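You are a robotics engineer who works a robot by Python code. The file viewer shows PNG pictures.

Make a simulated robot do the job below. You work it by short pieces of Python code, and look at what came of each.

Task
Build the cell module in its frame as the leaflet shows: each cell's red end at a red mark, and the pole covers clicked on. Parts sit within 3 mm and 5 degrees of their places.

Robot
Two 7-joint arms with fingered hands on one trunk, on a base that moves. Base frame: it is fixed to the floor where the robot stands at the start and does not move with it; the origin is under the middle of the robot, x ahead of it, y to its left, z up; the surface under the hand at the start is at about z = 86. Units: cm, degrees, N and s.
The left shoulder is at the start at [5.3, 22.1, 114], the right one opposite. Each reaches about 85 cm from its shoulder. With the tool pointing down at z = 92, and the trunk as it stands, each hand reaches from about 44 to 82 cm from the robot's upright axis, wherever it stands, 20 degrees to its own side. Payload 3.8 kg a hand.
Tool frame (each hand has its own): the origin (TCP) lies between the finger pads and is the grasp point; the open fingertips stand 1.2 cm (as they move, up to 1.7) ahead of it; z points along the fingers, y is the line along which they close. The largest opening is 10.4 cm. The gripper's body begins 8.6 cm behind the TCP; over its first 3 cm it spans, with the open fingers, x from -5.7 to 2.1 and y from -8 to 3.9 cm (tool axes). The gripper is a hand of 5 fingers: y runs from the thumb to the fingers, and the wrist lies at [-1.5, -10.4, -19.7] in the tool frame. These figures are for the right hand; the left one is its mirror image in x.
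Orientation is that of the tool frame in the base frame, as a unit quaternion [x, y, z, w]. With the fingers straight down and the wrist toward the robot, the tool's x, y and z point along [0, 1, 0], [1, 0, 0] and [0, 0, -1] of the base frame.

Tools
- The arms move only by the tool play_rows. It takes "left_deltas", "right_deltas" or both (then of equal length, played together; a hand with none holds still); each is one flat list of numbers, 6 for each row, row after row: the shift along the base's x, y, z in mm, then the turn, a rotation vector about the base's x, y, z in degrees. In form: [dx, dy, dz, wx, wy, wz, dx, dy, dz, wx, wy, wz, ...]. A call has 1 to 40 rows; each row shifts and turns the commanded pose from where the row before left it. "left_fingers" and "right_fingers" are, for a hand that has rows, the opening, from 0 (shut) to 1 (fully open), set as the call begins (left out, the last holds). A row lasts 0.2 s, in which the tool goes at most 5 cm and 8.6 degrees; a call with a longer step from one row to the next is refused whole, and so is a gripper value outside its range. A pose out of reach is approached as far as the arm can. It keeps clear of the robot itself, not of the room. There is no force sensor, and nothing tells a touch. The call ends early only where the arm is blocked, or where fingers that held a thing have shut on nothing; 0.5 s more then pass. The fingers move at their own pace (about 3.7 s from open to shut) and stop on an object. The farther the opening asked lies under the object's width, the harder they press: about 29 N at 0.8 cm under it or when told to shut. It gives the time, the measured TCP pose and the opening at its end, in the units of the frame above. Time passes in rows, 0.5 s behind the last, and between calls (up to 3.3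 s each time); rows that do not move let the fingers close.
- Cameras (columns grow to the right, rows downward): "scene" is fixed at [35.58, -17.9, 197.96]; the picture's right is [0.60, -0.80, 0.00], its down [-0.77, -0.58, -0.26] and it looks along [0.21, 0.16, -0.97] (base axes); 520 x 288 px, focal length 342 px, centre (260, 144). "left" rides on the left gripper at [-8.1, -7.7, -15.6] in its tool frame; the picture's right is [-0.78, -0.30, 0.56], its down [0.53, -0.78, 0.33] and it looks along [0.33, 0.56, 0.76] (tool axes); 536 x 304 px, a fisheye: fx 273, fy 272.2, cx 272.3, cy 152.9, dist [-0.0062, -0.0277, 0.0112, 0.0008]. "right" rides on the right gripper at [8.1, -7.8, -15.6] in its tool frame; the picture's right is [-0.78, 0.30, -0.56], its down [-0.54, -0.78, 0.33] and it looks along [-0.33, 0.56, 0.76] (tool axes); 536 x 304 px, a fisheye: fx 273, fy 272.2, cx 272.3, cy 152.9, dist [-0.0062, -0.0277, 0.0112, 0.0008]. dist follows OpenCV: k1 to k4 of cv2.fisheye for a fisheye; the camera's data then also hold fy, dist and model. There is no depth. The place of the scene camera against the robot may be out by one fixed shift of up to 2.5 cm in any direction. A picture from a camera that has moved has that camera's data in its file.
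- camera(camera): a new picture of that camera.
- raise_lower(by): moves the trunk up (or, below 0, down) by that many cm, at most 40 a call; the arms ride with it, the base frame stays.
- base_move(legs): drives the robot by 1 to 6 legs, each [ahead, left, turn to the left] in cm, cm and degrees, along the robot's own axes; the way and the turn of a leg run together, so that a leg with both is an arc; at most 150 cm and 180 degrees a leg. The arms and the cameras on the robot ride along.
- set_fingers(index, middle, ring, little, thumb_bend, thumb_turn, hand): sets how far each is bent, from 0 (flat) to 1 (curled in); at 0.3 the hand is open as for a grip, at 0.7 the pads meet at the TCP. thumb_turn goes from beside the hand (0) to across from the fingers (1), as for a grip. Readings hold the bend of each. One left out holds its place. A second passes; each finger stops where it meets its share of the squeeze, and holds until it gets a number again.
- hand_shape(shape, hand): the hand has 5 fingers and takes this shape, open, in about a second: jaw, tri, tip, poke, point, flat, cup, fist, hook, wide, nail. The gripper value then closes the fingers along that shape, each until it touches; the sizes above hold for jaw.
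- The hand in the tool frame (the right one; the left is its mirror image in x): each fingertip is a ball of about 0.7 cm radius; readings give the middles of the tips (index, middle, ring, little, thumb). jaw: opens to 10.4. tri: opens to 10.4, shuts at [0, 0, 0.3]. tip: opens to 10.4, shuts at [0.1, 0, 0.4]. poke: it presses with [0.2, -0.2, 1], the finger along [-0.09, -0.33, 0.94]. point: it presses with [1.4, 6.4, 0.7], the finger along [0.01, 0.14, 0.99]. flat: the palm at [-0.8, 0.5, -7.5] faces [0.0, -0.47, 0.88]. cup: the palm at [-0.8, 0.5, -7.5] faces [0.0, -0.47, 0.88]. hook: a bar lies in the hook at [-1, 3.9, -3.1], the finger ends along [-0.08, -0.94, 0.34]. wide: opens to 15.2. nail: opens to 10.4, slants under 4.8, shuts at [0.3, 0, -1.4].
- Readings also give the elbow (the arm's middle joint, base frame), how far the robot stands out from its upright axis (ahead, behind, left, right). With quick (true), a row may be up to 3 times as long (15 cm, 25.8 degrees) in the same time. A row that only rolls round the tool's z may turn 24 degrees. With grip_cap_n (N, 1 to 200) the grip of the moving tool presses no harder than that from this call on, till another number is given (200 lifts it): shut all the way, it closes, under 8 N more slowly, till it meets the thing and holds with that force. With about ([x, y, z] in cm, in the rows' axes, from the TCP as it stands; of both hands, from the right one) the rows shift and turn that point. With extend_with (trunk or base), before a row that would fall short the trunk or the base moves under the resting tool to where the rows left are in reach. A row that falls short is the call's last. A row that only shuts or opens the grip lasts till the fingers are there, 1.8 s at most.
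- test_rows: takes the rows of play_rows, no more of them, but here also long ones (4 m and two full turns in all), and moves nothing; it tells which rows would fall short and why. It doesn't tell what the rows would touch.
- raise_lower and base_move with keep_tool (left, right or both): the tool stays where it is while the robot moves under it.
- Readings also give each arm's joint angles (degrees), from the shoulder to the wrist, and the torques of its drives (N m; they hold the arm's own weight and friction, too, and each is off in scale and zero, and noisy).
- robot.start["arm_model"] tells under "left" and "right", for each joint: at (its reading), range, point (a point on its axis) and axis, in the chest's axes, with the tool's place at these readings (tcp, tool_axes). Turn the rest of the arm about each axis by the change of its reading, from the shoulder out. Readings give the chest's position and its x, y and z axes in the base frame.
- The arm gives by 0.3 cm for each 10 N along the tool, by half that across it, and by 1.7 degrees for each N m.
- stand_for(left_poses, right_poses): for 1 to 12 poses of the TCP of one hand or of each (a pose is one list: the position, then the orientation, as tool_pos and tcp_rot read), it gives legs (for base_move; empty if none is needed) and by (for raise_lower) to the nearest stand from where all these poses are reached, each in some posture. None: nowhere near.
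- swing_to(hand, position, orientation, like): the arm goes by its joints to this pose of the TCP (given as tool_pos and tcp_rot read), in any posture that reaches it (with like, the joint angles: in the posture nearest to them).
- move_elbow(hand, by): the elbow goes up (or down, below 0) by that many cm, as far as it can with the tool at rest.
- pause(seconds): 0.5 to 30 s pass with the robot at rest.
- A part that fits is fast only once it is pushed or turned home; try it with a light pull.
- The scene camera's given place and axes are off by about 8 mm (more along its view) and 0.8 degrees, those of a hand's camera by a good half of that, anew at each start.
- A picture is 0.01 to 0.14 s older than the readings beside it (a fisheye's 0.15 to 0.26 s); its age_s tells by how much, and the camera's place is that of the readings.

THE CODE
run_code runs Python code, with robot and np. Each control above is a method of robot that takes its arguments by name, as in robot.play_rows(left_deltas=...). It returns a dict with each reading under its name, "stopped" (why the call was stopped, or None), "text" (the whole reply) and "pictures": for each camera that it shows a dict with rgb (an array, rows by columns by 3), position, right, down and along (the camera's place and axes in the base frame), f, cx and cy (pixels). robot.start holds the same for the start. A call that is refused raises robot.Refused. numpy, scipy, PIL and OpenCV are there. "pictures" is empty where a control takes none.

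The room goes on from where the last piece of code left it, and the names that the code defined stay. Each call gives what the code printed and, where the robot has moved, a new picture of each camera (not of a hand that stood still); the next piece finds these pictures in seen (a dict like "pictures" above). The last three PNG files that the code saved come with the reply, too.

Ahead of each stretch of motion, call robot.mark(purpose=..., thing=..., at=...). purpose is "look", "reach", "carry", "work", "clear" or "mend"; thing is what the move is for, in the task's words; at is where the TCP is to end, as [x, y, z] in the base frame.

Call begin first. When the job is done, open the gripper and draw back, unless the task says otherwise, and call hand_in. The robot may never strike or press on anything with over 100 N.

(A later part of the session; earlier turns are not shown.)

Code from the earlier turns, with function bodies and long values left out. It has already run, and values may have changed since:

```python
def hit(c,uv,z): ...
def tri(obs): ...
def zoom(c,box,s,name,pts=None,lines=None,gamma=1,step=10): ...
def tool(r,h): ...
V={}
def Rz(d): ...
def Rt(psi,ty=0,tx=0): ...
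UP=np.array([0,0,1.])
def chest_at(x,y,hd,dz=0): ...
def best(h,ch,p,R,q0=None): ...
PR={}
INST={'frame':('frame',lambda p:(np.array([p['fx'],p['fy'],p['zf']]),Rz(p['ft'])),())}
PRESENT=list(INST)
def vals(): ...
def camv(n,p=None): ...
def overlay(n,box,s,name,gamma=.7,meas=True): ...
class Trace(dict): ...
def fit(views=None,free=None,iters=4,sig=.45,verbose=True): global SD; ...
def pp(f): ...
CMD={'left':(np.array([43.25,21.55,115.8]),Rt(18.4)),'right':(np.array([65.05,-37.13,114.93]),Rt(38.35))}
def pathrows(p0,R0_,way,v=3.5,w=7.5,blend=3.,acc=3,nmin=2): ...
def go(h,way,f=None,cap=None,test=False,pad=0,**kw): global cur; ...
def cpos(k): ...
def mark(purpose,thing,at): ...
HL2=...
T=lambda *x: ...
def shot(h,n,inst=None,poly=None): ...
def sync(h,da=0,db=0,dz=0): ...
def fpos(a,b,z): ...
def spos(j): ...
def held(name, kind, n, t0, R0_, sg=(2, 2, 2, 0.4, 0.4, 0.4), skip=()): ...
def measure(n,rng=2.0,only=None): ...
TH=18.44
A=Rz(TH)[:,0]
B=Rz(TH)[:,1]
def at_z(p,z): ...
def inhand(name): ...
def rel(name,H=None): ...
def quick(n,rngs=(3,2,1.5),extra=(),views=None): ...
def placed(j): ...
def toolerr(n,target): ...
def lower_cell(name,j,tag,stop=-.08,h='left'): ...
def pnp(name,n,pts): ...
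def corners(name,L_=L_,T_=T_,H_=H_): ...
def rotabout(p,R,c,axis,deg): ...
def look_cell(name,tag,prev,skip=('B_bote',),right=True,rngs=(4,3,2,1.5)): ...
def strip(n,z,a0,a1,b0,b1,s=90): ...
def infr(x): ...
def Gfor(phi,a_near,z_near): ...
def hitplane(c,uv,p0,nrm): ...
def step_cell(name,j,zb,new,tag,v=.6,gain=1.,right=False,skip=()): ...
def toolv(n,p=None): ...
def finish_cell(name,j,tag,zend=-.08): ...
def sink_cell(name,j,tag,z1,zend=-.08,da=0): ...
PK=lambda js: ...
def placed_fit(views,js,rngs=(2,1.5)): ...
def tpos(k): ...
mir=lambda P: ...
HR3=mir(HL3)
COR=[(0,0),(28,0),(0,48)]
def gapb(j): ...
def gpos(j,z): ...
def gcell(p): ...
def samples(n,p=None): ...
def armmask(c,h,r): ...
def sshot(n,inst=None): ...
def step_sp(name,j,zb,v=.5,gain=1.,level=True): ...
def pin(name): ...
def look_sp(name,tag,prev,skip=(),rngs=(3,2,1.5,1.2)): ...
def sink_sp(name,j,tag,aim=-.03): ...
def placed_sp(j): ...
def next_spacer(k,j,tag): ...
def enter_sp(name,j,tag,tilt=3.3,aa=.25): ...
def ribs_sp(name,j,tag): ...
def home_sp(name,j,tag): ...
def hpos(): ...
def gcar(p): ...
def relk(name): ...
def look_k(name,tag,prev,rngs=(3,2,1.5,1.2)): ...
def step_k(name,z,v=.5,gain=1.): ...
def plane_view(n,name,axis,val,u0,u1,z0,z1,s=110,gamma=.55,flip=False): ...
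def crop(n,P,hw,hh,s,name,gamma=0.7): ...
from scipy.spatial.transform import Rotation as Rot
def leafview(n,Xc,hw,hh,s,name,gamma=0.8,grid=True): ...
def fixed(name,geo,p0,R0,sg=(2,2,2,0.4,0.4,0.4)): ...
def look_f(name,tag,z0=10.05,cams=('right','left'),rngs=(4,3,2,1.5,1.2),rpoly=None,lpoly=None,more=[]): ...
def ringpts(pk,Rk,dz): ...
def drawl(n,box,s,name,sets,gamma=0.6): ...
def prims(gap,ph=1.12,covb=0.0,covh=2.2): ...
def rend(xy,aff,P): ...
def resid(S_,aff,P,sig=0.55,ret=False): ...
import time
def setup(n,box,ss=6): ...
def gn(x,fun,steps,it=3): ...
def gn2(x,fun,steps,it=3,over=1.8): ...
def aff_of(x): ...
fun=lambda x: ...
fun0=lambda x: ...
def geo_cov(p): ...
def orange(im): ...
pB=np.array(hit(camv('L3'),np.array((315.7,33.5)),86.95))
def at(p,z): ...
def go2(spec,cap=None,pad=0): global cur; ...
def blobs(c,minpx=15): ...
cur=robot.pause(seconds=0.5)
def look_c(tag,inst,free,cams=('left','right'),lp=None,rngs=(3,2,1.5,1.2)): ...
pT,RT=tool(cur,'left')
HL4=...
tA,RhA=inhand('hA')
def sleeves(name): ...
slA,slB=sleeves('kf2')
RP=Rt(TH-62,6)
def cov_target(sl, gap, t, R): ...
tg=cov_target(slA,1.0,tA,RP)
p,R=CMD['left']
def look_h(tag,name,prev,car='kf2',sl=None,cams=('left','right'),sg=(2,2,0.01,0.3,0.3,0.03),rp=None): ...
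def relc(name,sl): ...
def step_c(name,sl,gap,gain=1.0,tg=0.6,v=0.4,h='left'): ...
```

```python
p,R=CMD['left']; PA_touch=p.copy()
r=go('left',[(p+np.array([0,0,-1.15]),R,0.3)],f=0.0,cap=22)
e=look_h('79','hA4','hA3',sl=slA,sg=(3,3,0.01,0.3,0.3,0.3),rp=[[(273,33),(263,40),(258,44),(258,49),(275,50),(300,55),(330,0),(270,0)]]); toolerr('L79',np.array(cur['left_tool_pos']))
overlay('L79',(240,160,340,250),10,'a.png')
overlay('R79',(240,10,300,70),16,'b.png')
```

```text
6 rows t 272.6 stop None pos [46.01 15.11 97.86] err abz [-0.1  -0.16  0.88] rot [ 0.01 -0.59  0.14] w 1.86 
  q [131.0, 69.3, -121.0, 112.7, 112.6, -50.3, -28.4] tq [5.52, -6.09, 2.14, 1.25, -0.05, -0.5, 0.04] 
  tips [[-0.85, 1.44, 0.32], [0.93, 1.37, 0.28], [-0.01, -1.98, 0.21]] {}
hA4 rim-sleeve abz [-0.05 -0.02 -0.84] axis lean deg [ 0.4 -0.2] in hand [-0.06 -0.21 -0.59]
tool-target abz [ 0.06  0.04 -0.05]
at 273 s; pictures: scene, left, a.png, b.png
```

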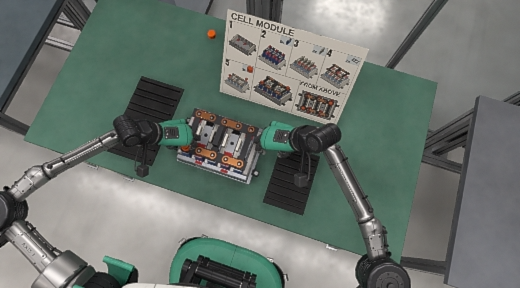

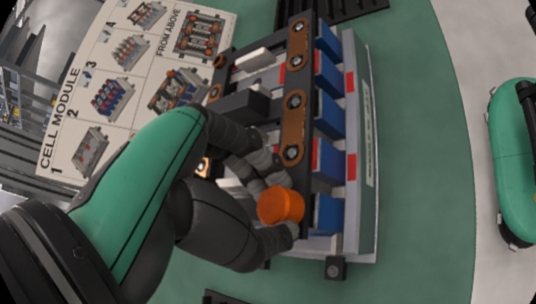

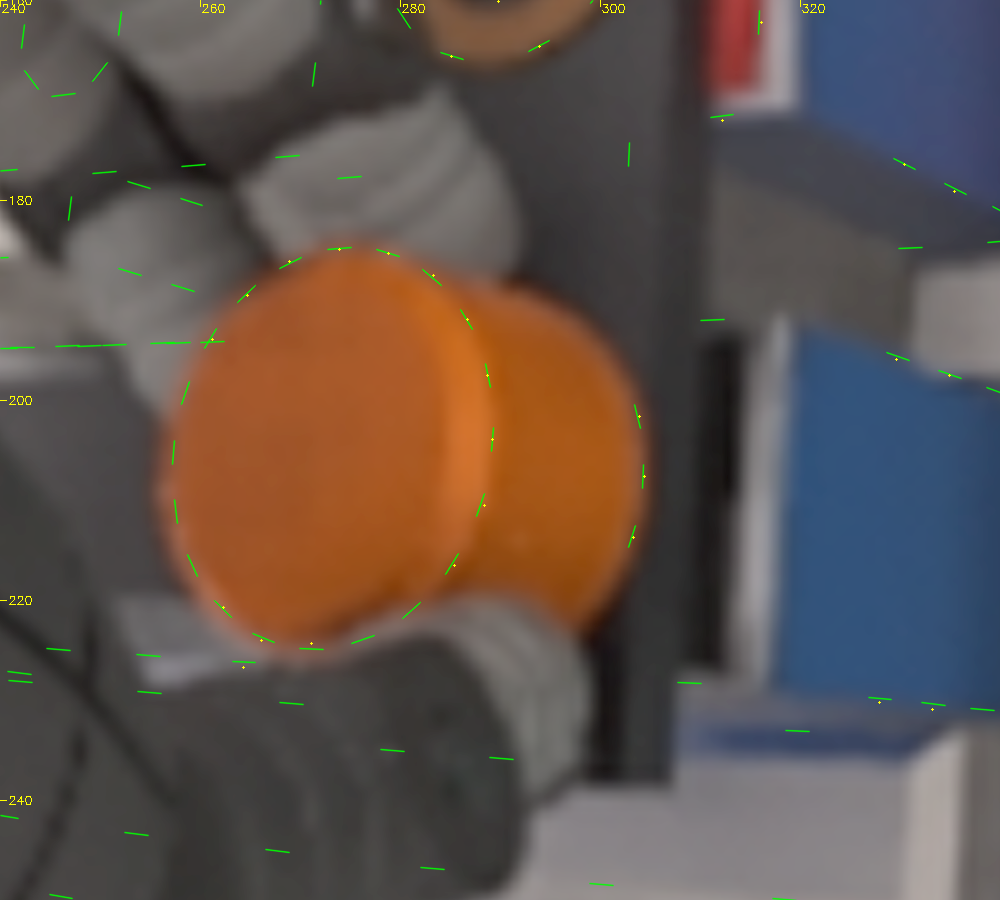

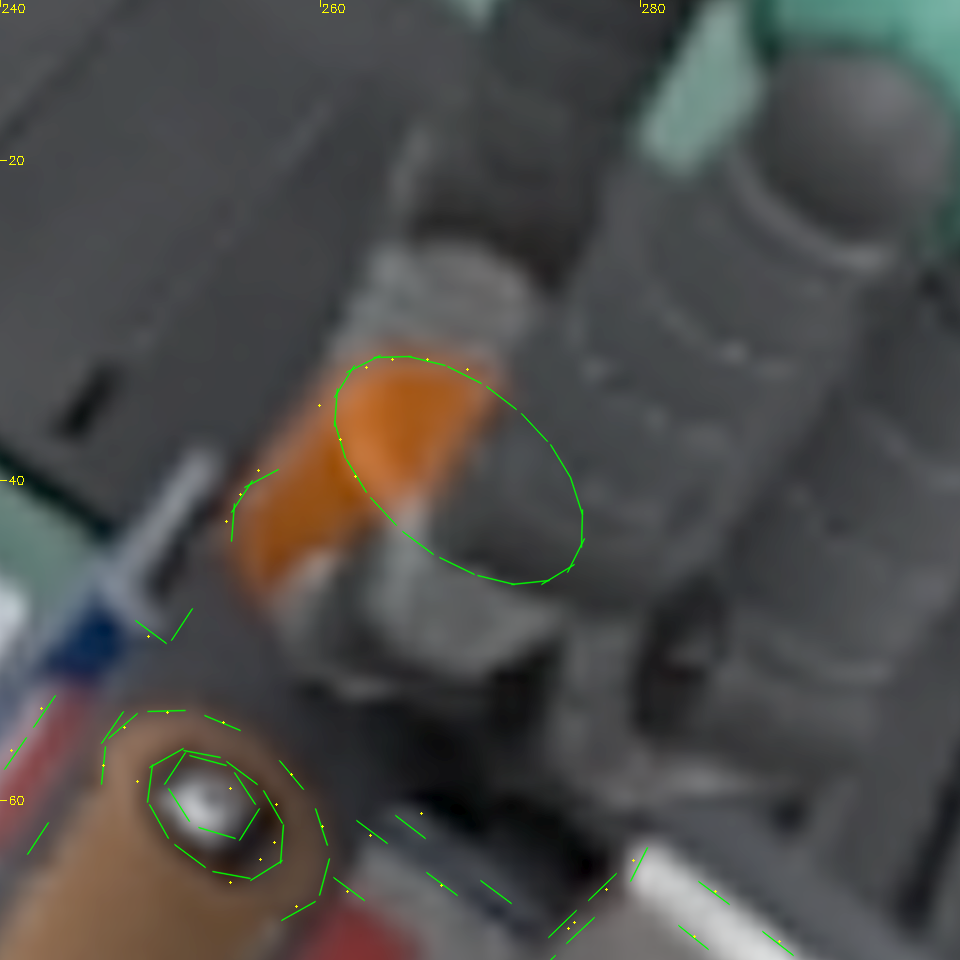

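```python
p,R=CMD['left']
mark('work','pole cover',at(p,98.35))
r=go('left',[(at(p,98.35),R,0.4)],f=0.0,cap=12)
def look_all(tag,covs,lp=None,rp=None,cams=('left','right'),z0=10.16):
    kn='kf'+tag; fixed(kn,'car',fpos(0.05,-0.11,z0),Rz(PR['ft'][0]+90))
    names=[kn]
    for nm,sl in covs:
        fixed(nm+tag,'cov',sl+np.array([0,0,1.05]),np.eye(3),sg=(2,2,0.01,0.15,0.15,0.4)); names.append(nm+tag)
    base=[x for x in PRESENT if not x.startswith('kf')]
    vs=[]
    if 'left' in cams: shot('left','L'+tag,base+names,poly=lp or [HL4]); vs.append('L'+tag)
    if 'right' in cams: shot('right','R'+tag,base+names,poly=[HR3,COR]+(rp or [])); vs.append('R'+tag)
    quick(vs[0],views=vs,rngs=(4,3,2,1.5,1.2),extra=names)
    v=vals(); print(kn,'abz',np.round(infr(INST[kn][1](v)[0]),2),'rot',np.round([v[f'{kn}_{i}'] for i in range(3)],2))
    s=sleeves(kn); print('sleeves',np.round(infr(s[0]),2),np.round(infr(s[1]),2))
    for nm,sl in covs:
        p,R=INST[nm+tag][1](v); bot=p-R[:,2]*v['cvh']; M=np.array([A,B,UP]); sn=min(s,key=lambda q:np.linalg.norm(q-sl))
        print(nm,'rim',np.round(infr(bot),2),'rim-sleeve',np.round(M@(bot-sn),2),'lean',np.round(np.degrees(M@R[:,2])[:2],1))
RPA=[[(273,33),(263,40),(258,44),(258,49),(275,50),(300,55),(330,0),(270,0)]]
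look_all('80',[('cA',slA)],rp=RPA)
overlay('L80',(240,120,340,250),8,'a.png')
overlay('R80',(225,10,300,90),13,'b.png')
```

```text
6 rows t 274.1 stop None pos [46.02 15.37 98.22] err abz [-0.01  0.08 -0.13] rot [-0.06 -0.12 -0.  ] w 2.02 
  q [131.3, 69.4, -120.3, 112.7, 112.9, -51.6, -28.1] tq [15.21, -5.59, 6.24, -1.01, 0.36, 0.45, 0.12] 
  tips [[-0.88, 1.5, 0.38], [0.9, 1.48, 0.31], [-0.13, -2.0, 0.3]] {}
kf80 abz [ 0.04 -0.06 10.21] rot [0.57 0.25 0.03]
sleeves [-5.56  8.55 11.05] [ 5.65 -8.68 10.83]
cA rim [-5.6   8.58 10.23] rim-sleeve [-0.04  0.03 -0.82] lean [-0.7 -1. ]
at 274 s; pictures: scene, left, a.png, b.png
```

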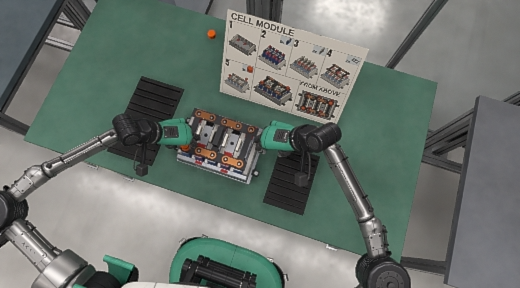

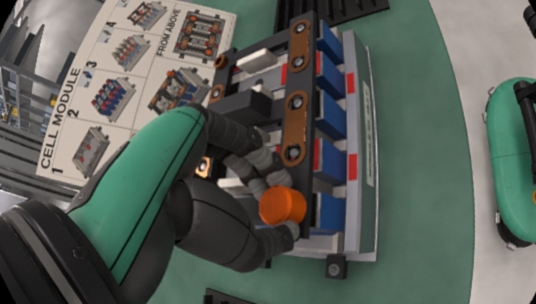

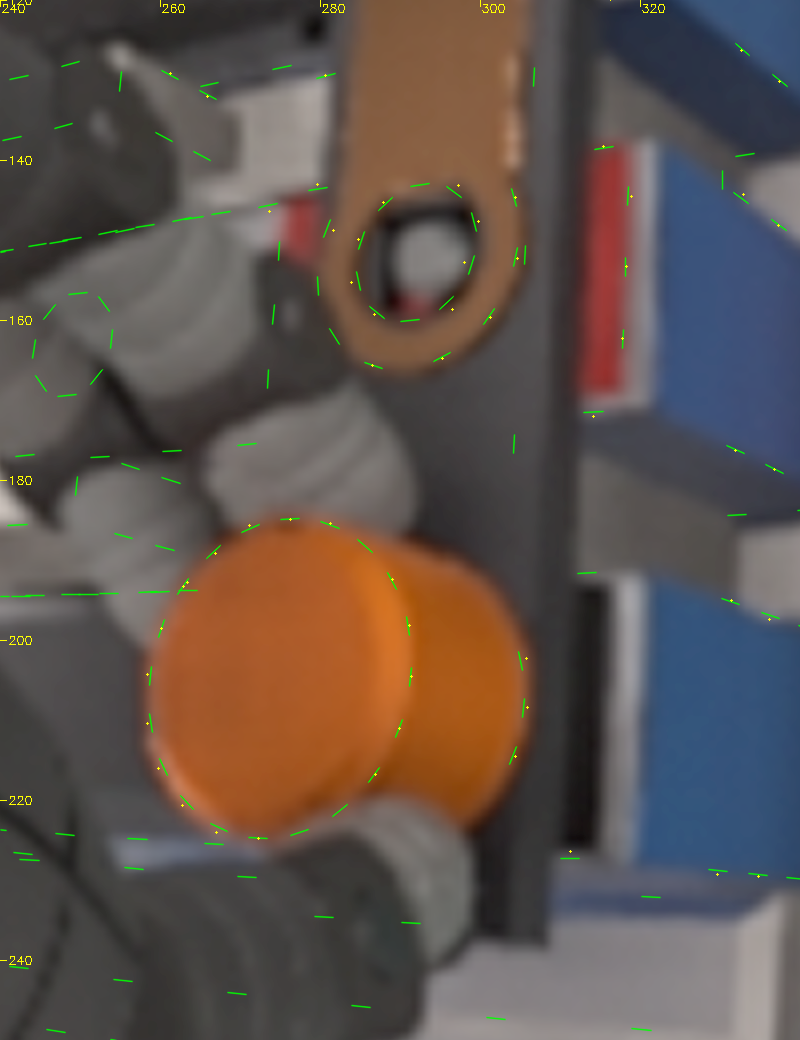

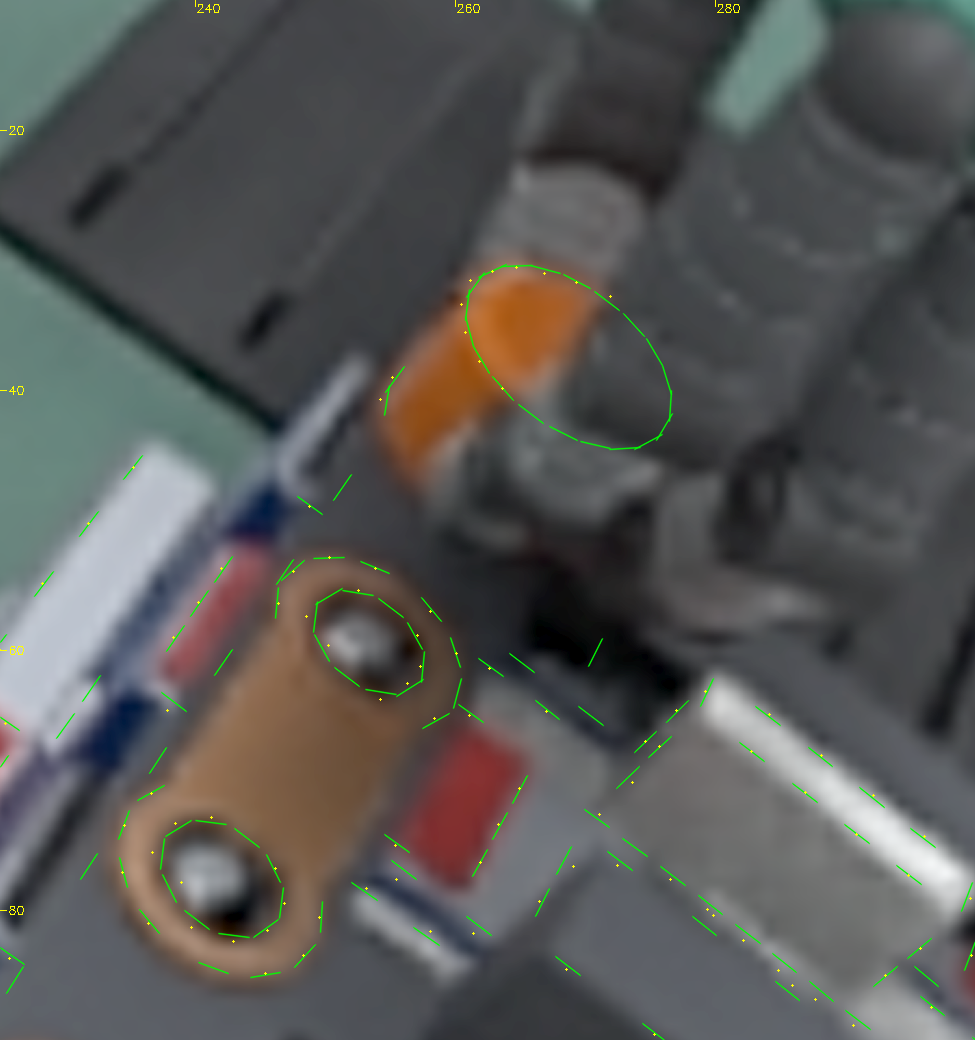

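```python
p,R=CMD['left']
r=go('left',[(at(p,97.85),R,0.3)])
mark('clear','pole cover',at(p,97.9))
r=go('left',[],f=0.38)
look_all('81',[('cA',slA)],rp=RPA,lp=[HL2])
overlay('L81',(240,120,340,250),8,'c.png')
zoom(camv('L75'),(340,0,536,230),5,'a.png',gamma=0.5); zoom(camv('R81'),(0,0,140,240),5,'b.png',gamma=0.5)
```

```text
4 rows t 275.4 stop None pos [45.98 15.14 97.93] err abz [-0.12 -0.12  0.08] rot [-0.07 -0.38  0.04] w 1.83 
  q [130.8, 69.4, -120.4, 112.8, 112.6, -51.1, -28.1] tq [12.02, -5.25, 5.46, -0.79, 0.18, 0.24, 0.02] 
  tips [[-0.97, 1.38, 0.37], [1.04, 1.4, 0.44], [-0.04, -2.12, 0.34]] {}
1 rows t 276.9 stop None pos [46.01 15.2  97.88] err abz [-0.07 -0.08  0.03] rot [-0.06 -0.13  0.04] w 4.28 
  q [130.7, 69.4, -120.4, 112.8, 112.5, -51.0, -28.1] tq [14.15, -5.19, 6.06, -1.08, 0.2, 0.41, 0.08] 
  tips [[-0.77, 3.18, 0.27], [0.95, 2.63, 0.46], [0.04, -2.86, 0.23]] {}
kf81 abz [ 0.06 -0.1  10.12] rot [0.02 0.19 0.15]
sleeves [-5.56  8.5  10.87] [ 5.68 -8.71 10.82]
cA rim [-5.59  8.51 10.03] rim-sleeve [-0.03  0.01 -0.83] lean [-0.4 -0.2]
at 277 s; pictures: scene, left, c.png, a.png, b.png
```

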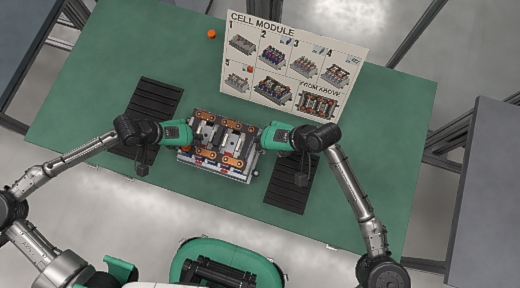

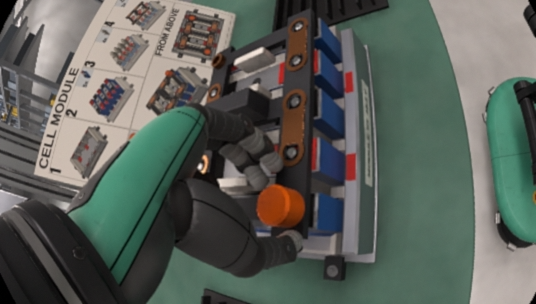

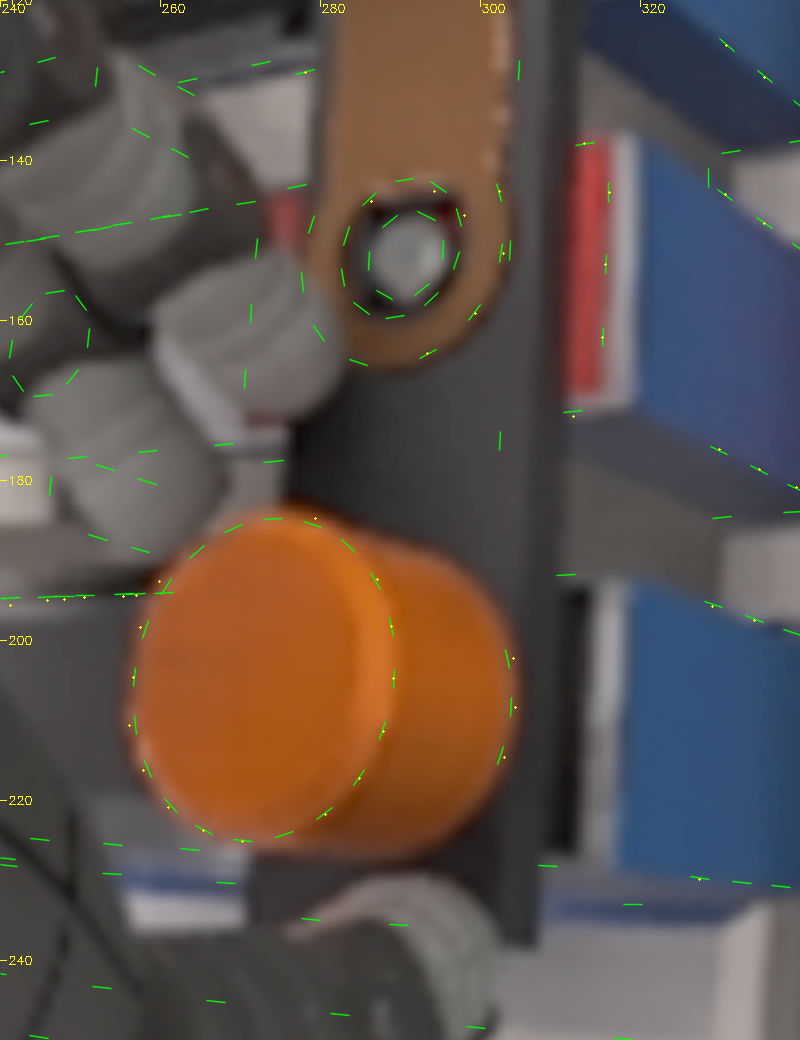

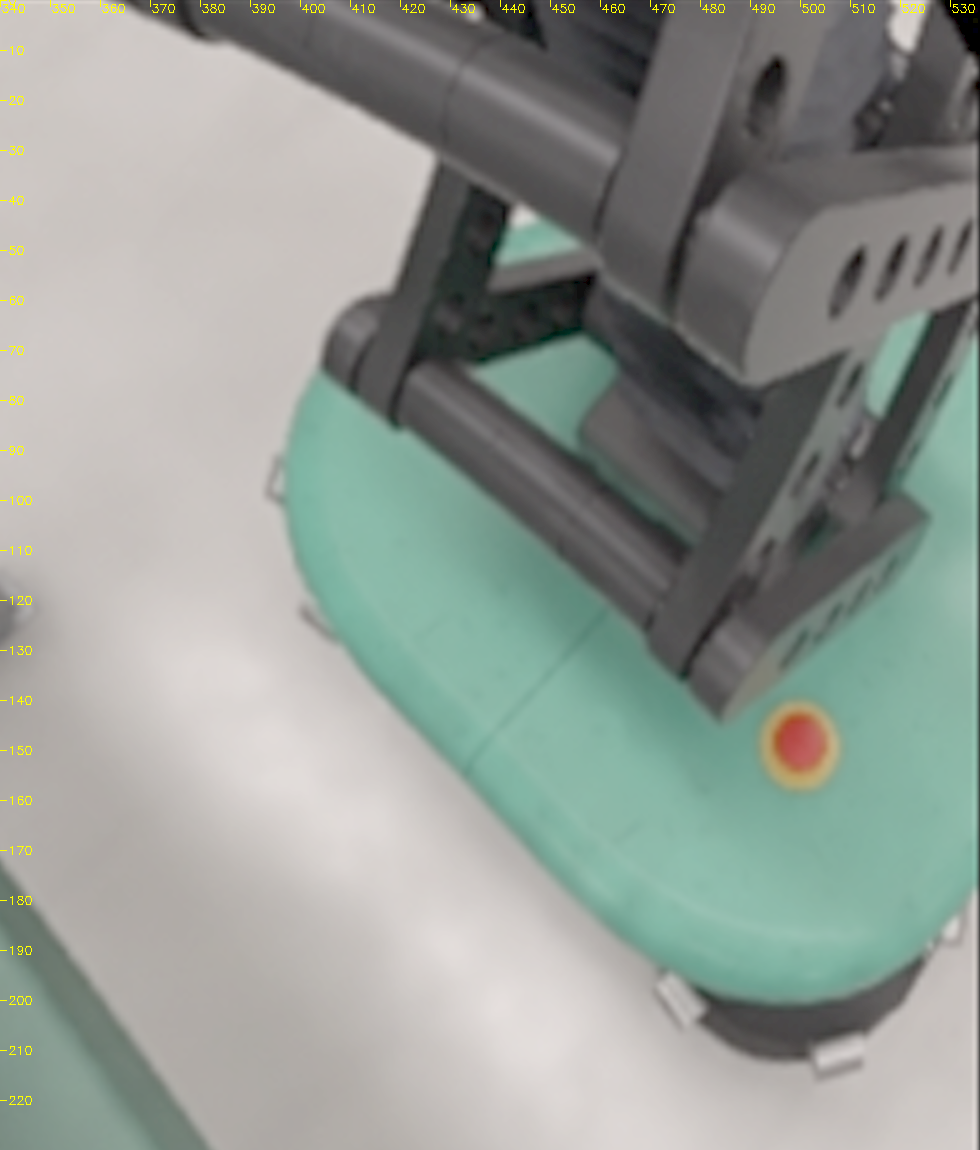

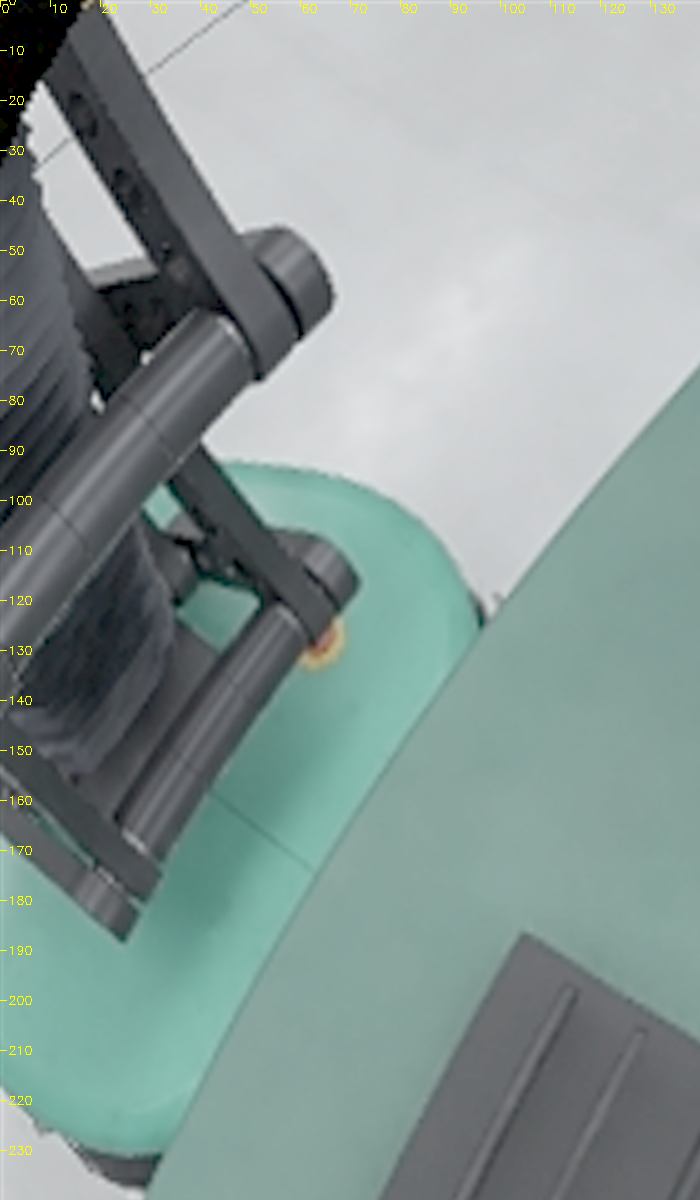

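```python
M=np.array([A,B,UP])
for l,r_ in [((494,58),(60,55)),((486,136),(67,114))]:
    X=tri([(camv('L75'),np.array(l,float)),(camv('R81'),np.array(r_,float))])
    X=X[0] if isinstance(X,tuple) else X
    print(np.round(M@(np.array(X)-np.array([6.63,-19.66,0])),1))
print(M@np.array([6.63,-19.66,0]), M@pB, M@slB)
q0=np.array(cur['left_joint angles'])
def ev(a,b,hd,yb,tyb,txb,ys):
    P=a*A+b*B; ch=chest_at(P[0],P[1],TH+hd)
    r1=best('left',ch,at(pB,87.55),Rt(TH+yb,tyb,txb),q0); out=[r1]
    for y in ys: out.append(best('left',ch,at(slB,98.2),Rt(TH+y,tyb,txb),q0))
    return out
t=time.time()
for a,b,hd in [(10,-8,-40),(12,-8,-30),(12,-5,-45),(13,-10,-20),(14,-3,-60)]:
  for yb,tyb,txb in [(-25,6,0),(-45,12,0),(-25,6,-8)]:
    o=ev(a,b,hd,yb,tyb,txb,(-60,-90))
    print(a,b,hd,'|',yb,tyb,txb,[(round(float(x[0])),np.round(x[1]).astype(int).tolist()) if x is not None and x[1] is not None else None for x in o],round(time.time()-t))
    if time.time()-t>100: break
```

```text
[13.5 12.4 72.8]
[13.9 12.2 46. ]
[  0.07 -20.75   0.  ] [92.7   9.67 87.82] [ 59.53 -17.26  97.49]
10 -8 -40 | -25 6 0 [(62, [82, 82, -83, 64, 88, -44, -3]), (9, [45, 80, -27, 135, 68, -74, 29]), (17, [41, 82, -23, 127, 92, -65, -12])] 0
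10 -8 -40 | -45 12 0 [(59, [80, 82, -81, 61, 102, -43, -35]), (7, [47, 76, -28, 137, 61, -80, 30]), (13, [41, 85, -24, 131, 86, -61, -10])] 0
10 -8 -40 | -25 6 -8 [(64, [22, 83, -20, 71, 80, -37, -1]), (4, [26, 96, -14, 140, 66, -52, 37]), (15, [23, 102, -14, 129, 110, -38, -23])] 0
12 -8 -30 | -25 6 0 [(61, [87, 68, -85, 63, 82, -46, 1]), (13, [44, 42, -22, 131, 51, -98, 17]), (21, [46, 47, -21, 123, 73, -89, -13])] 0
12 -8 -30 | -45 12 0 [(58, [89, 69, -89, 60, 98, -44, -31]), (11, [45, 40, -24, 133, 43, -102, 15]), (17, [42, 43, -18, 127, 65, -92, -15])] 0
12 -8 -30 | -25 6 -8 [(69, [73, 73, -71, 71, 76, -38, 4]), (8, [38, 50, -20, 136, 51, -85, 20]), (19, [37, 50, -14, 125, 77, -80, -17])] 0
12 -5 -45 | -25 6 0 [(55, [84, 92, -88, 76, 83, -42, 7]), (5, [39, 82, -20, 139, 66, -76, 36]), (12, [26, 91, -10, 132, 93, -57, -5])] 0
12 -5 -45 | -45 12 0 [(54, [84, 93, -88, 74, 98, -40, -25]), (3, [47, 78, -28, 141, 60, -82, 37]), (9, [27, 95, -12, 135, 86, -54, -1])] 0
12 -5 -45 | -25 6 -8 [(50, [84, 97, -91, 82, 79, -31, 12]), (0, [28, 103, -16, 144, 63, -51, 48]), (10, [26, 113, -21, 134, 111, -29, -18])] 0
13 -10 -20 | -25 6 0 [(52, [91, 53, -89, 54, 86, -46, -5]), (18, [55, 38, -35, 126, 53, -94, 17]), (26, [56, 40, -34, 118, 74, -87, -15])] 0
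13 -10 -20 | -45 12 0 [(49, [95, 53, -98, 51, 106, -43, -37]), (16, [55, 36, -37, 128, 46, -97, 15]), (22, [52, 38, -30, 122, 67, -90, -17])] 0
13 -10 -20 | -25 6 -8 [(61, [85, 59, -83, 63, 80, -37, -1]), (13, [42, 34, -25, 131, 46, -91, 10]), (24, [45, 36, -22, 120, 73, -87, -21])] 0
14 -3 -60 | -25 6 0 [(29, [77, 118, -91, 88, 88, -34, 10]), (-6, [175, 129, -145, 150, 55, -102, 26]), (1, [38, 139, -38, 143, 128, -23, -23])] 0
14 -3 -60 | -45 12 0 [(29, [72, 118, -90, 86, 110, -29, -28]), (-8, [175, 124, -148, 152, 51, -103, 28]), (-3, [37, 142, -37, 147, 114, -18, -11])] 0
14 -3 -60 | -25 6 -8 [(26, [62, 121, -89, 93, 87, -16, 18]), (-11, [180, 150, -146, 155, 42, -105, 10]), (-1, [43, 140, -48, 145, 144, -15, -44])] 0
at 277 s; pictures: none, as the robot has not moved
```

```python
for nm,obs in [('bottom',[('S63',(220,91.3)),('L63',(241,82))]),('top',[('S63',(227.7,9.3)),('L63',(120,20.5))])]:
    X=tri([(camv(n),np.array(uv,float)) for n,uv in obs]); X=X[0] if isinstance(X,tuple) else X; print(nm,np.round(M@X,1))
o=ev(13,-18,-10,-38,0,0,(-62,-75)); print([(round(float(x[0])),np.round(x[1]).astype(int).tolist()) for x in o])
b0=np.array([6.63,-19.66,0]); b1=13.05*A-18*B
aft=at(84*A+15*B,100); pre=b0+Rz(10)@(aft-b1); print(np.round(M@pre,1))
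RB=Rt(TH-38)
p,R=CMD['left']
mark('reach','pole cover',at(pB,87.55))
r=go('left',[(at(p,102.5),R,1.8),(at(0.6*p+0.4*pre,104),Rt(TH-50,3),4.0),(pre,Rz(10)@RB,4.0)],blend=2.0)
```

```text
bottom [72.8 -1.  86. ]
top [ 87.7  -0.8 112.1]
[(-99, [93, 29, -109, 12, 142, -57, -57]), (22, [53, 39, -32, 122, 66, -90, 5]), (27, [61, 44, -39, 117, 79, -83, -8])]
[ 64.2  24.1 100. ]
12 rows t 279.8 stop None pos [53.24 43.24 99.93] err abz [-0.03  0.11 -0.07] rot [-0.25 -0.06 -0.26] w 3.91 
  q [119.3, 55.0, -118.3, 51.5, 129.8, -59.3, -41.5] tq [20.25, -5.19, 5.05, -1.49, 0.43, 0.38, 0.13] 
  tips [[-0.98, 2.7, 0.38], [0.95, 2.63, 0.46], [0.04, -2.86, 0.23]] {}
at 280 s; pictures: scene, left
```

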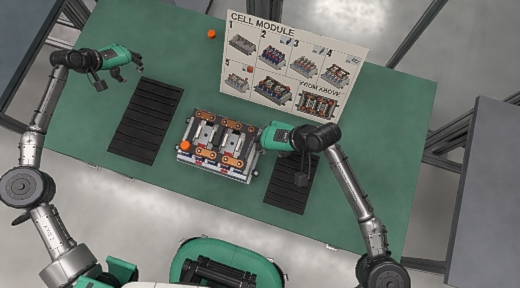

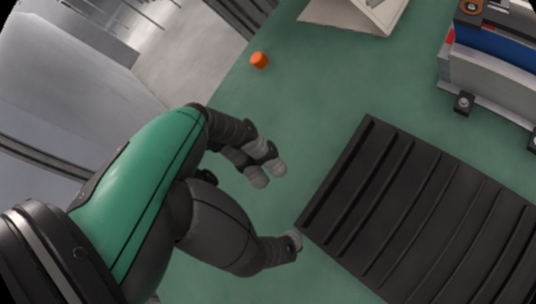

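```python
for a,b,hd in [(14,-14,-12),(15,-12,-14),(15,-10,-17),(16,-12,-12),(14,-10,-17)]:
    for yb in (-32,-38):
        o=ev(a,b,hd,yb,0,0,(-62,-80))
        b1=a*A+b*B; eq=b0+Rz(-hd)@(at(pB,87.5)-b1); Rq=Rz(-hd)@Rt(TH+yb)
        eq2=b0+Rz(-hd)@(at(slB,97)-b1); Rq2=Rz(-hd)@Rt(TH-70)
        D=np.asarray(pathrows(*CMD['left'],[(at(eq,93),Rq,4),(eq,Rq,4),(at(eq,96),Rq,4),(at(eq2,104),Rq2,4.5),(eq2,Rq2,4)],blend=0.1))
        t=robot.test_rows(left_deltas=[float(x) for x in (D*[10,10,10,1,1,1]).ravel()])['text'].split('\n')[0][:120]
        hand=M@(b1+Rz(hd)@(CMD['left'][0]-b0))
        print(a,b,hd,yb,[(round(float(x[0])),int(x[1][3])) for x in o],np.round(hand,1),t)
```

```text
14 -14 -12 -32 [(20, 22), (22, 122), (28, 116)] [ 86.1  16.5 100. ] every row is in reach
14 -14 -12 -38 [(-99, 12), (22, 122), (28, 116)] [ 86.1  16.5 100. ] left hand would fall short: row 5 (row 5: the arm is stretched; short by 0.9 cm and 0.0 degrees; another posture of the 
15 -12 -14 -32 [(40, 41), (20, 124), (26, 118)] [ 88.1  16.  100. ] every row is in reach
15 -12 -14 -38 [(33, 35), (20, 124), (26, 118)] [ 88.1  16.  100. ] every row is in reach
15 -10 -17 -32 [(47, 49), (19, 124), (25, 119)] [ 89.4  14.1 100. ] every row is in reach
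15 -10 -17 -38 [(42, 44), (19, 124), (25, 119)] [ 89.4  14.1 100. ] every row is in reach
16 -12 -12 -32 [(42, 43), (20, 124), (25, 118)] [ 88.1  18.5 100. ] every row is in reach
16 -12 -12 -38 [(36, 37), (20, 124), (25, 118)] [ 88.1  18.5 100. ] every row is in reach
14 -10 -17 -32 [(41, 43), (21, 122), (27, 117)] [ 88.4  14.1 100. ] every row is in reach
14 -10 -17 -38 [(35, 37), (21, 122), (27, 117)] [ 88.4  14.1 100. ] every row is in reach
at 280 s; pictures: scene
```

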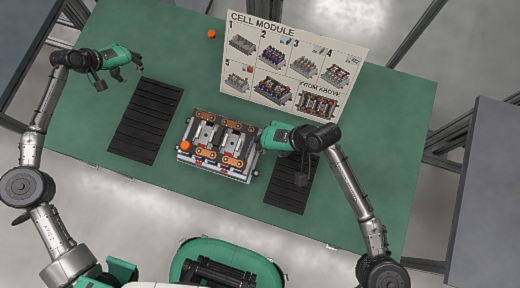

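```python
old={h:CMD[h] for h in CMD}
cur=robot.base_move(legs=[[13.8,10.5,-14]])
x,y,hd=cur['robot x, y, heading']; b1=np.array([x,y,0])
print(cur['stopped'],cur['time'],cur['robot x, y, heading'],np.round(M@b1,1))
for h in ('left','right'):
    pm,Rm=tool(cur,h); pp_=b1+Rz(hd-18.4)@(old[h][0]-b0); Rp=Rz(hd-18.4)@old[h][1]
    print(h,np.round(M@pm,2),np.round(M@(pm-pp_),2),np.round(np.degrees(Rot.from_matrix(Rm@Rp.T).as_rotvec()),2))
    CMD[h]=(pp_,Rp)
PRESENT[:]=[x for x in PRESENT if not x.startswith('kf')]+['kf81','cA81']
fixed('cB','cov',pB,np.eye(3),sg=(0.01,0.01,0.01,0.6,0.6,0.02))
shot('left','L82',['cB'],poly=[HL2])
for uv,k in blobs(V['L82']['c'],60): print(np.round(uv,1),k,np.round(M@hit(camv('L82'),uv,86.95),2))
```

```text
None 282.0 [17.75, -6.75, 4.6] [ 14.7 -12.    0. ]
left [88.1  15.94 99.83] [ 0.41 -0.26 -0.17] [-0.1  -0.06 -0.31]
right [ 65.1  -29.83 105.97] [ 0.25 -0.57 -0.03] [ 0.22  0.24 -0.17]
[325.6 162.1] 529 [92.82  9.75 86.95]
at 282 s; pictures: scene, right, left
```

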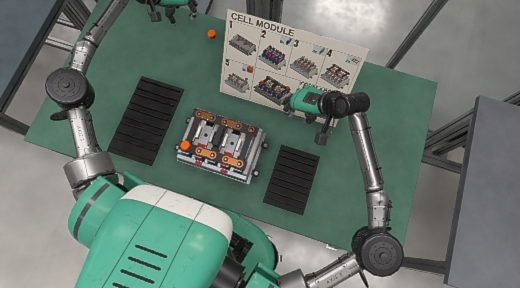

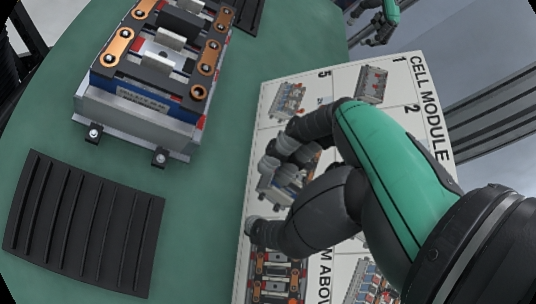

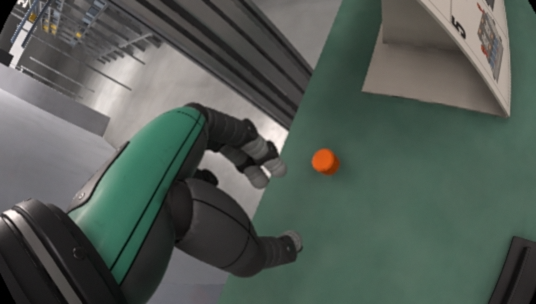

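```python
for h in ('left','right'):
    pm,Rm=tool(cur,h); CMD[h]=(np.array(pm)+(np.array([0,0,0.1]) if h=='left' else 0.3*B),CMD[h][1])
pB=at(hit(camv('L82'),np.array([325.6,162.1]),86.95),87.82)
RB=Rt(TH-37)
gB=at(pB,87.58)+0.1*RB[:,1]
mark('reach','pole cover',gB)
go2({'left':([(at(gB,94.5),RB,2.5),(at(gB,90.2),RB,1.4)],0.42,dict(blend=2.0)),'right':([(at(fpos(6.5,-28,0),106),CMD['right'][1],1.5)],None,{})})
fixed('cB','cov',pB,np.eye(3),sg=(0.01,0.01,0.01,0.6,0.6,0.02))
shot('left','L83',['cB'],poly=[HL2])
for uv,k in blobs(V['L83']['c'],60): print(np.round(uv,1),k,np.round(M@hit(camv('L83'),uv,86.95),2))
print(np.round(M@pB,2))
```

```text
left 9 rows t 284.8 stop None pos [85.   38.55 90.17] err [-0.07 -0.01 -0.03] rot [-0.16  0.03 -0.4 ] w 4.22 
 q [101.6, 39.5, -112.4, 34.2, 132.1, -50.3, -40.9] tq [22.92, -2.55, 3.92, -2.5, 0.42, 0.33, 0.03] elbow [44.43, 34.13, 114.59]
right 9 rows t 284.8 stop None pos [ 68.7  -15.65 106.14] err [-0.16 -0.05  0.14] rot [ 0.22  0.24 -0.05] w 3.1 
 q [106.8, 49.8, -82.2, 91.0, 123.1, -78.5, -47.1] tq [16.7, -1.04, 6.21, -0.66, 0.54, 0.61, 0.05] elbow [47.32, -47.11, 117.74]
[298.2 211.3] 1219 [92.92  9.57 86.95]
[92.82  9.76 87.82]
at 285 s; pictures: scene, right, left
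```

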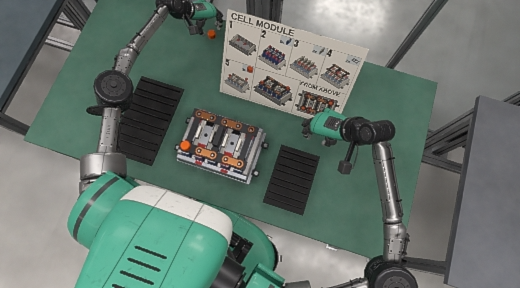

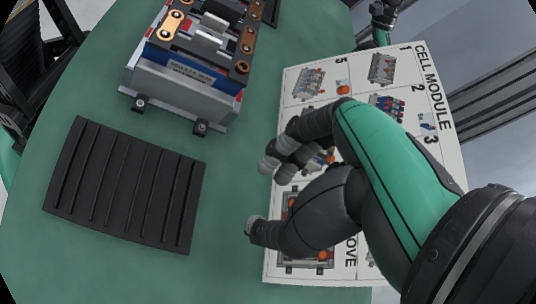

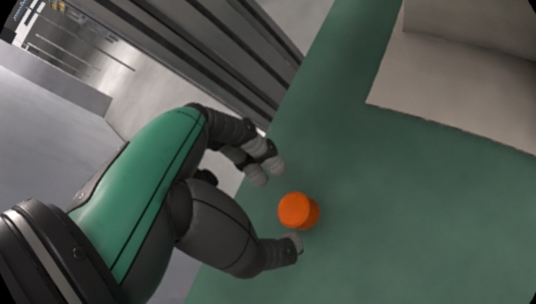

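```python
pB=at(92.9*A+9.61*B,87.82)
gB=at(pB,87.6)+0.05*RB[:,1]+0.07*A
r=go('left',[(gB,RB,1.0)])
shot('left','L84p',[],poly=[HL2])
bl=[b for b in blobs(V['L84p']['c'],300)]
print([(np.round(u,1),k,np.round(M@hit(camv('L84p'),u,86.95),2)) for u,k in bl])
assert np.linalg.norm(bl[0][0]-np.array([283,207]))<9
r=go('left',[],f=0.0,cap=14,pad=1)
pT,RT=tool(cur,'left'); t0=RT.T@(pB-pT); print(t0)
shot('left','L84',[],poly=[HL4])
held('hB','cov','L84',np.array([0.0,-0.15,t0[2]]),RT.T,sg=(1,1,0.01,0.4,0.4,0.03))
V['L84']['inst']=['hB']
quick('L84',rngs=(4,3,2,1.5,1.2))
tB,RhB=inhand('hB'); print(tB,M@(RT@RhB)[:,2])
overlay('L84',(240,165,320,245),12,'a.png')
```

```text
5 rows t 286.2 stop None pos [85.04 38.48 87.42] err abz [-0.16  0.03 -0.18] rot [-0.16  0.03 -0.4 ] w 4.22 
  q [97.6, 38.0, -110.3, 31.2, 132.7, -49.0, -43.2] tq [23.01, -1.97, 3.79, -1.95, 0.47, 0.34, 0.06] 
  tips [[-0.95, 2.96, 0.36], [0.93, 2.88, 0.49], [0.04, -2.96, 0.27]] {}
[(array([280.4, 207.2]), 1497, array([92.8 ,  9.78, 86.95]))]
2 rows t 288.1 stop None pos [85.04 38.45 87.42] err abz [-0.17 -0.   -0.18] rot [-0.16  0.03 -0.4 ] w 1.91 
  q [97.7, 38.0, -110.3, 31.3, 132.7, -49.0, -43.2] tq [23.41, -1.65, 3.75, -1.93, 0.48, 0.32, -0.01] 
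  tips [[-0.97, 1.39, 0.42], [0.9, 1.54, 0.41], [0.15, -2.03, 0.21]] {}
[ 0.06  0.03 -0.4 ]
[ 0.04 -0.12 -0.4 ] [-0.01 -0.02  1.  ]
at 288 s; pictures: scene, left, a.png
```

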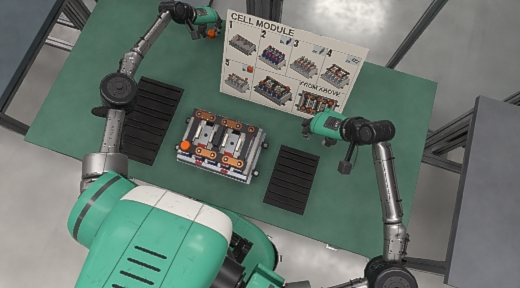

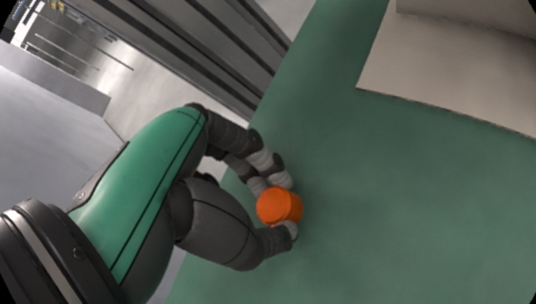

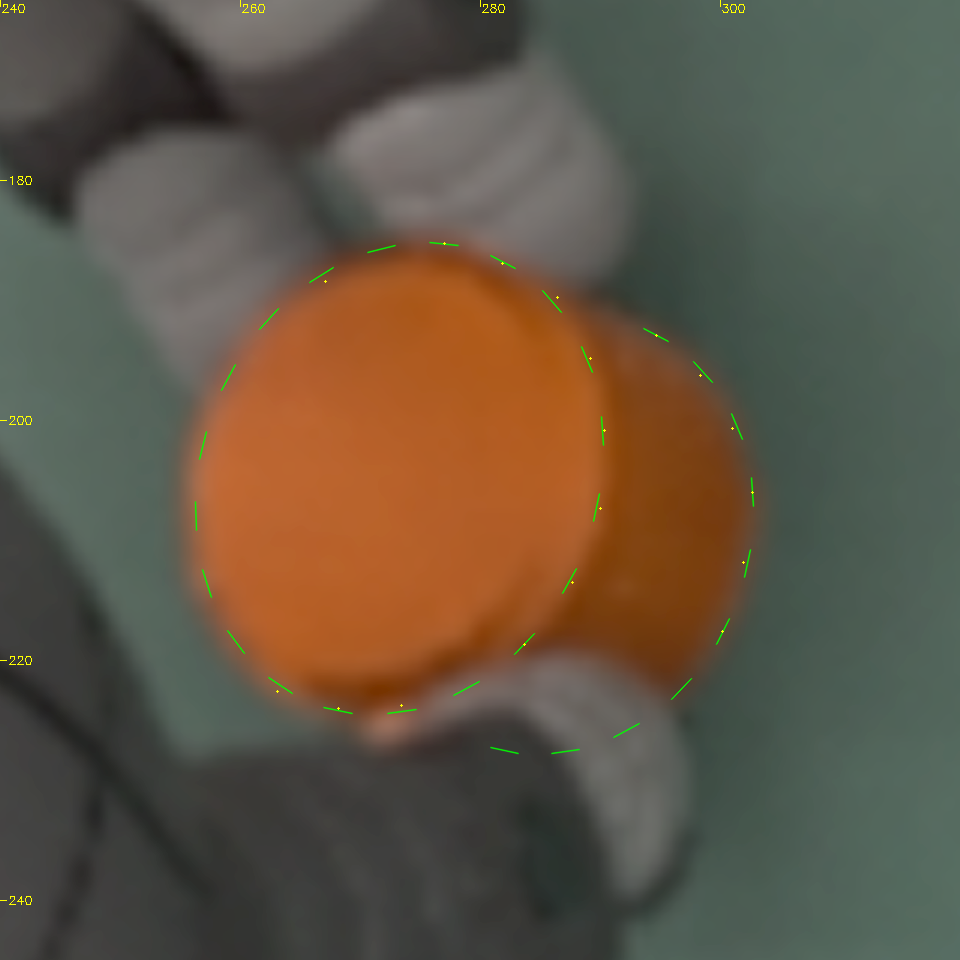

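```python
HL4=[(0,212),(15,203),(65,205),(100,168),(140,128),(165,110),(195,102),(225,112),(255,126),(263,144),(275,151),(283,158),(284,169),(292,178),(292,184),(276,180),(261,185),(251,199),(251,215),(259,228),(270,229),(275,220),(288,217),(297,221),(301,235),(296,246),(270,262),(245,279),(225,275),(185,250),(165,285),(155,304),(0,304)]
slA,slB=sleeves('kf81'); slB[2]=86.57+10.88
RP=Rt(TH-62)
tg=cov_target(slB,1.0,tB,RP)
p,R=CMD['left']
mark('carry','pole cover',cov_target(slB,-0.8,tB,RP))
way=[(at(p,90.5),R,1.3),(at(84*A+10*B,99),Rt(TH-41),3.5),(at(70*A+5*B,103.5),Rt(TH-50),4.2),(at(tg,103),RP,3.6),(tg,RP,1.0)]
r=go('left',way,blend=2.5)
e=look_h('85','hB1','hB',sl=slB); toolerr('L85',np.array(cur['left_tool_pos']))
overlay('L85',(200,110,420,300),5,'a.png')
V['R85']['inst']=list(V['R85']['inst'])+['hB1']; measure('R85',1.5); overlay('R85',(190,20,290,110),10,'b.png')
```

```text
22 rows t 292.9 stop None pos [61.91  2.39 99.91] err abz [-0.1   0.05  0.05] rot [-0.12 -0.3  -0.03] w 1.8 
  q [135.4, 49.9, -119.3, 123.7, 93.9, -43.2, 25.6] tq [15.26, -2.66, 5.96, -1.98, -0.07, 0.58, 0.14] 
  tips [[-0.88, 1.53, 0.49], [0.9, 1.54, 0.41], [0.15, -2.03, 0.21]] {}
hB1 rim-sleeve abz [0.04 0.03 1.01] axis lean deg [-2.8 -0.6] in hand [ 0.07 -0.13 -0.4 ]
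tool-target abz [ 0.03 -0.06 -0.05]
at 293 s; pictures: scene, left, a.png, b.png
```

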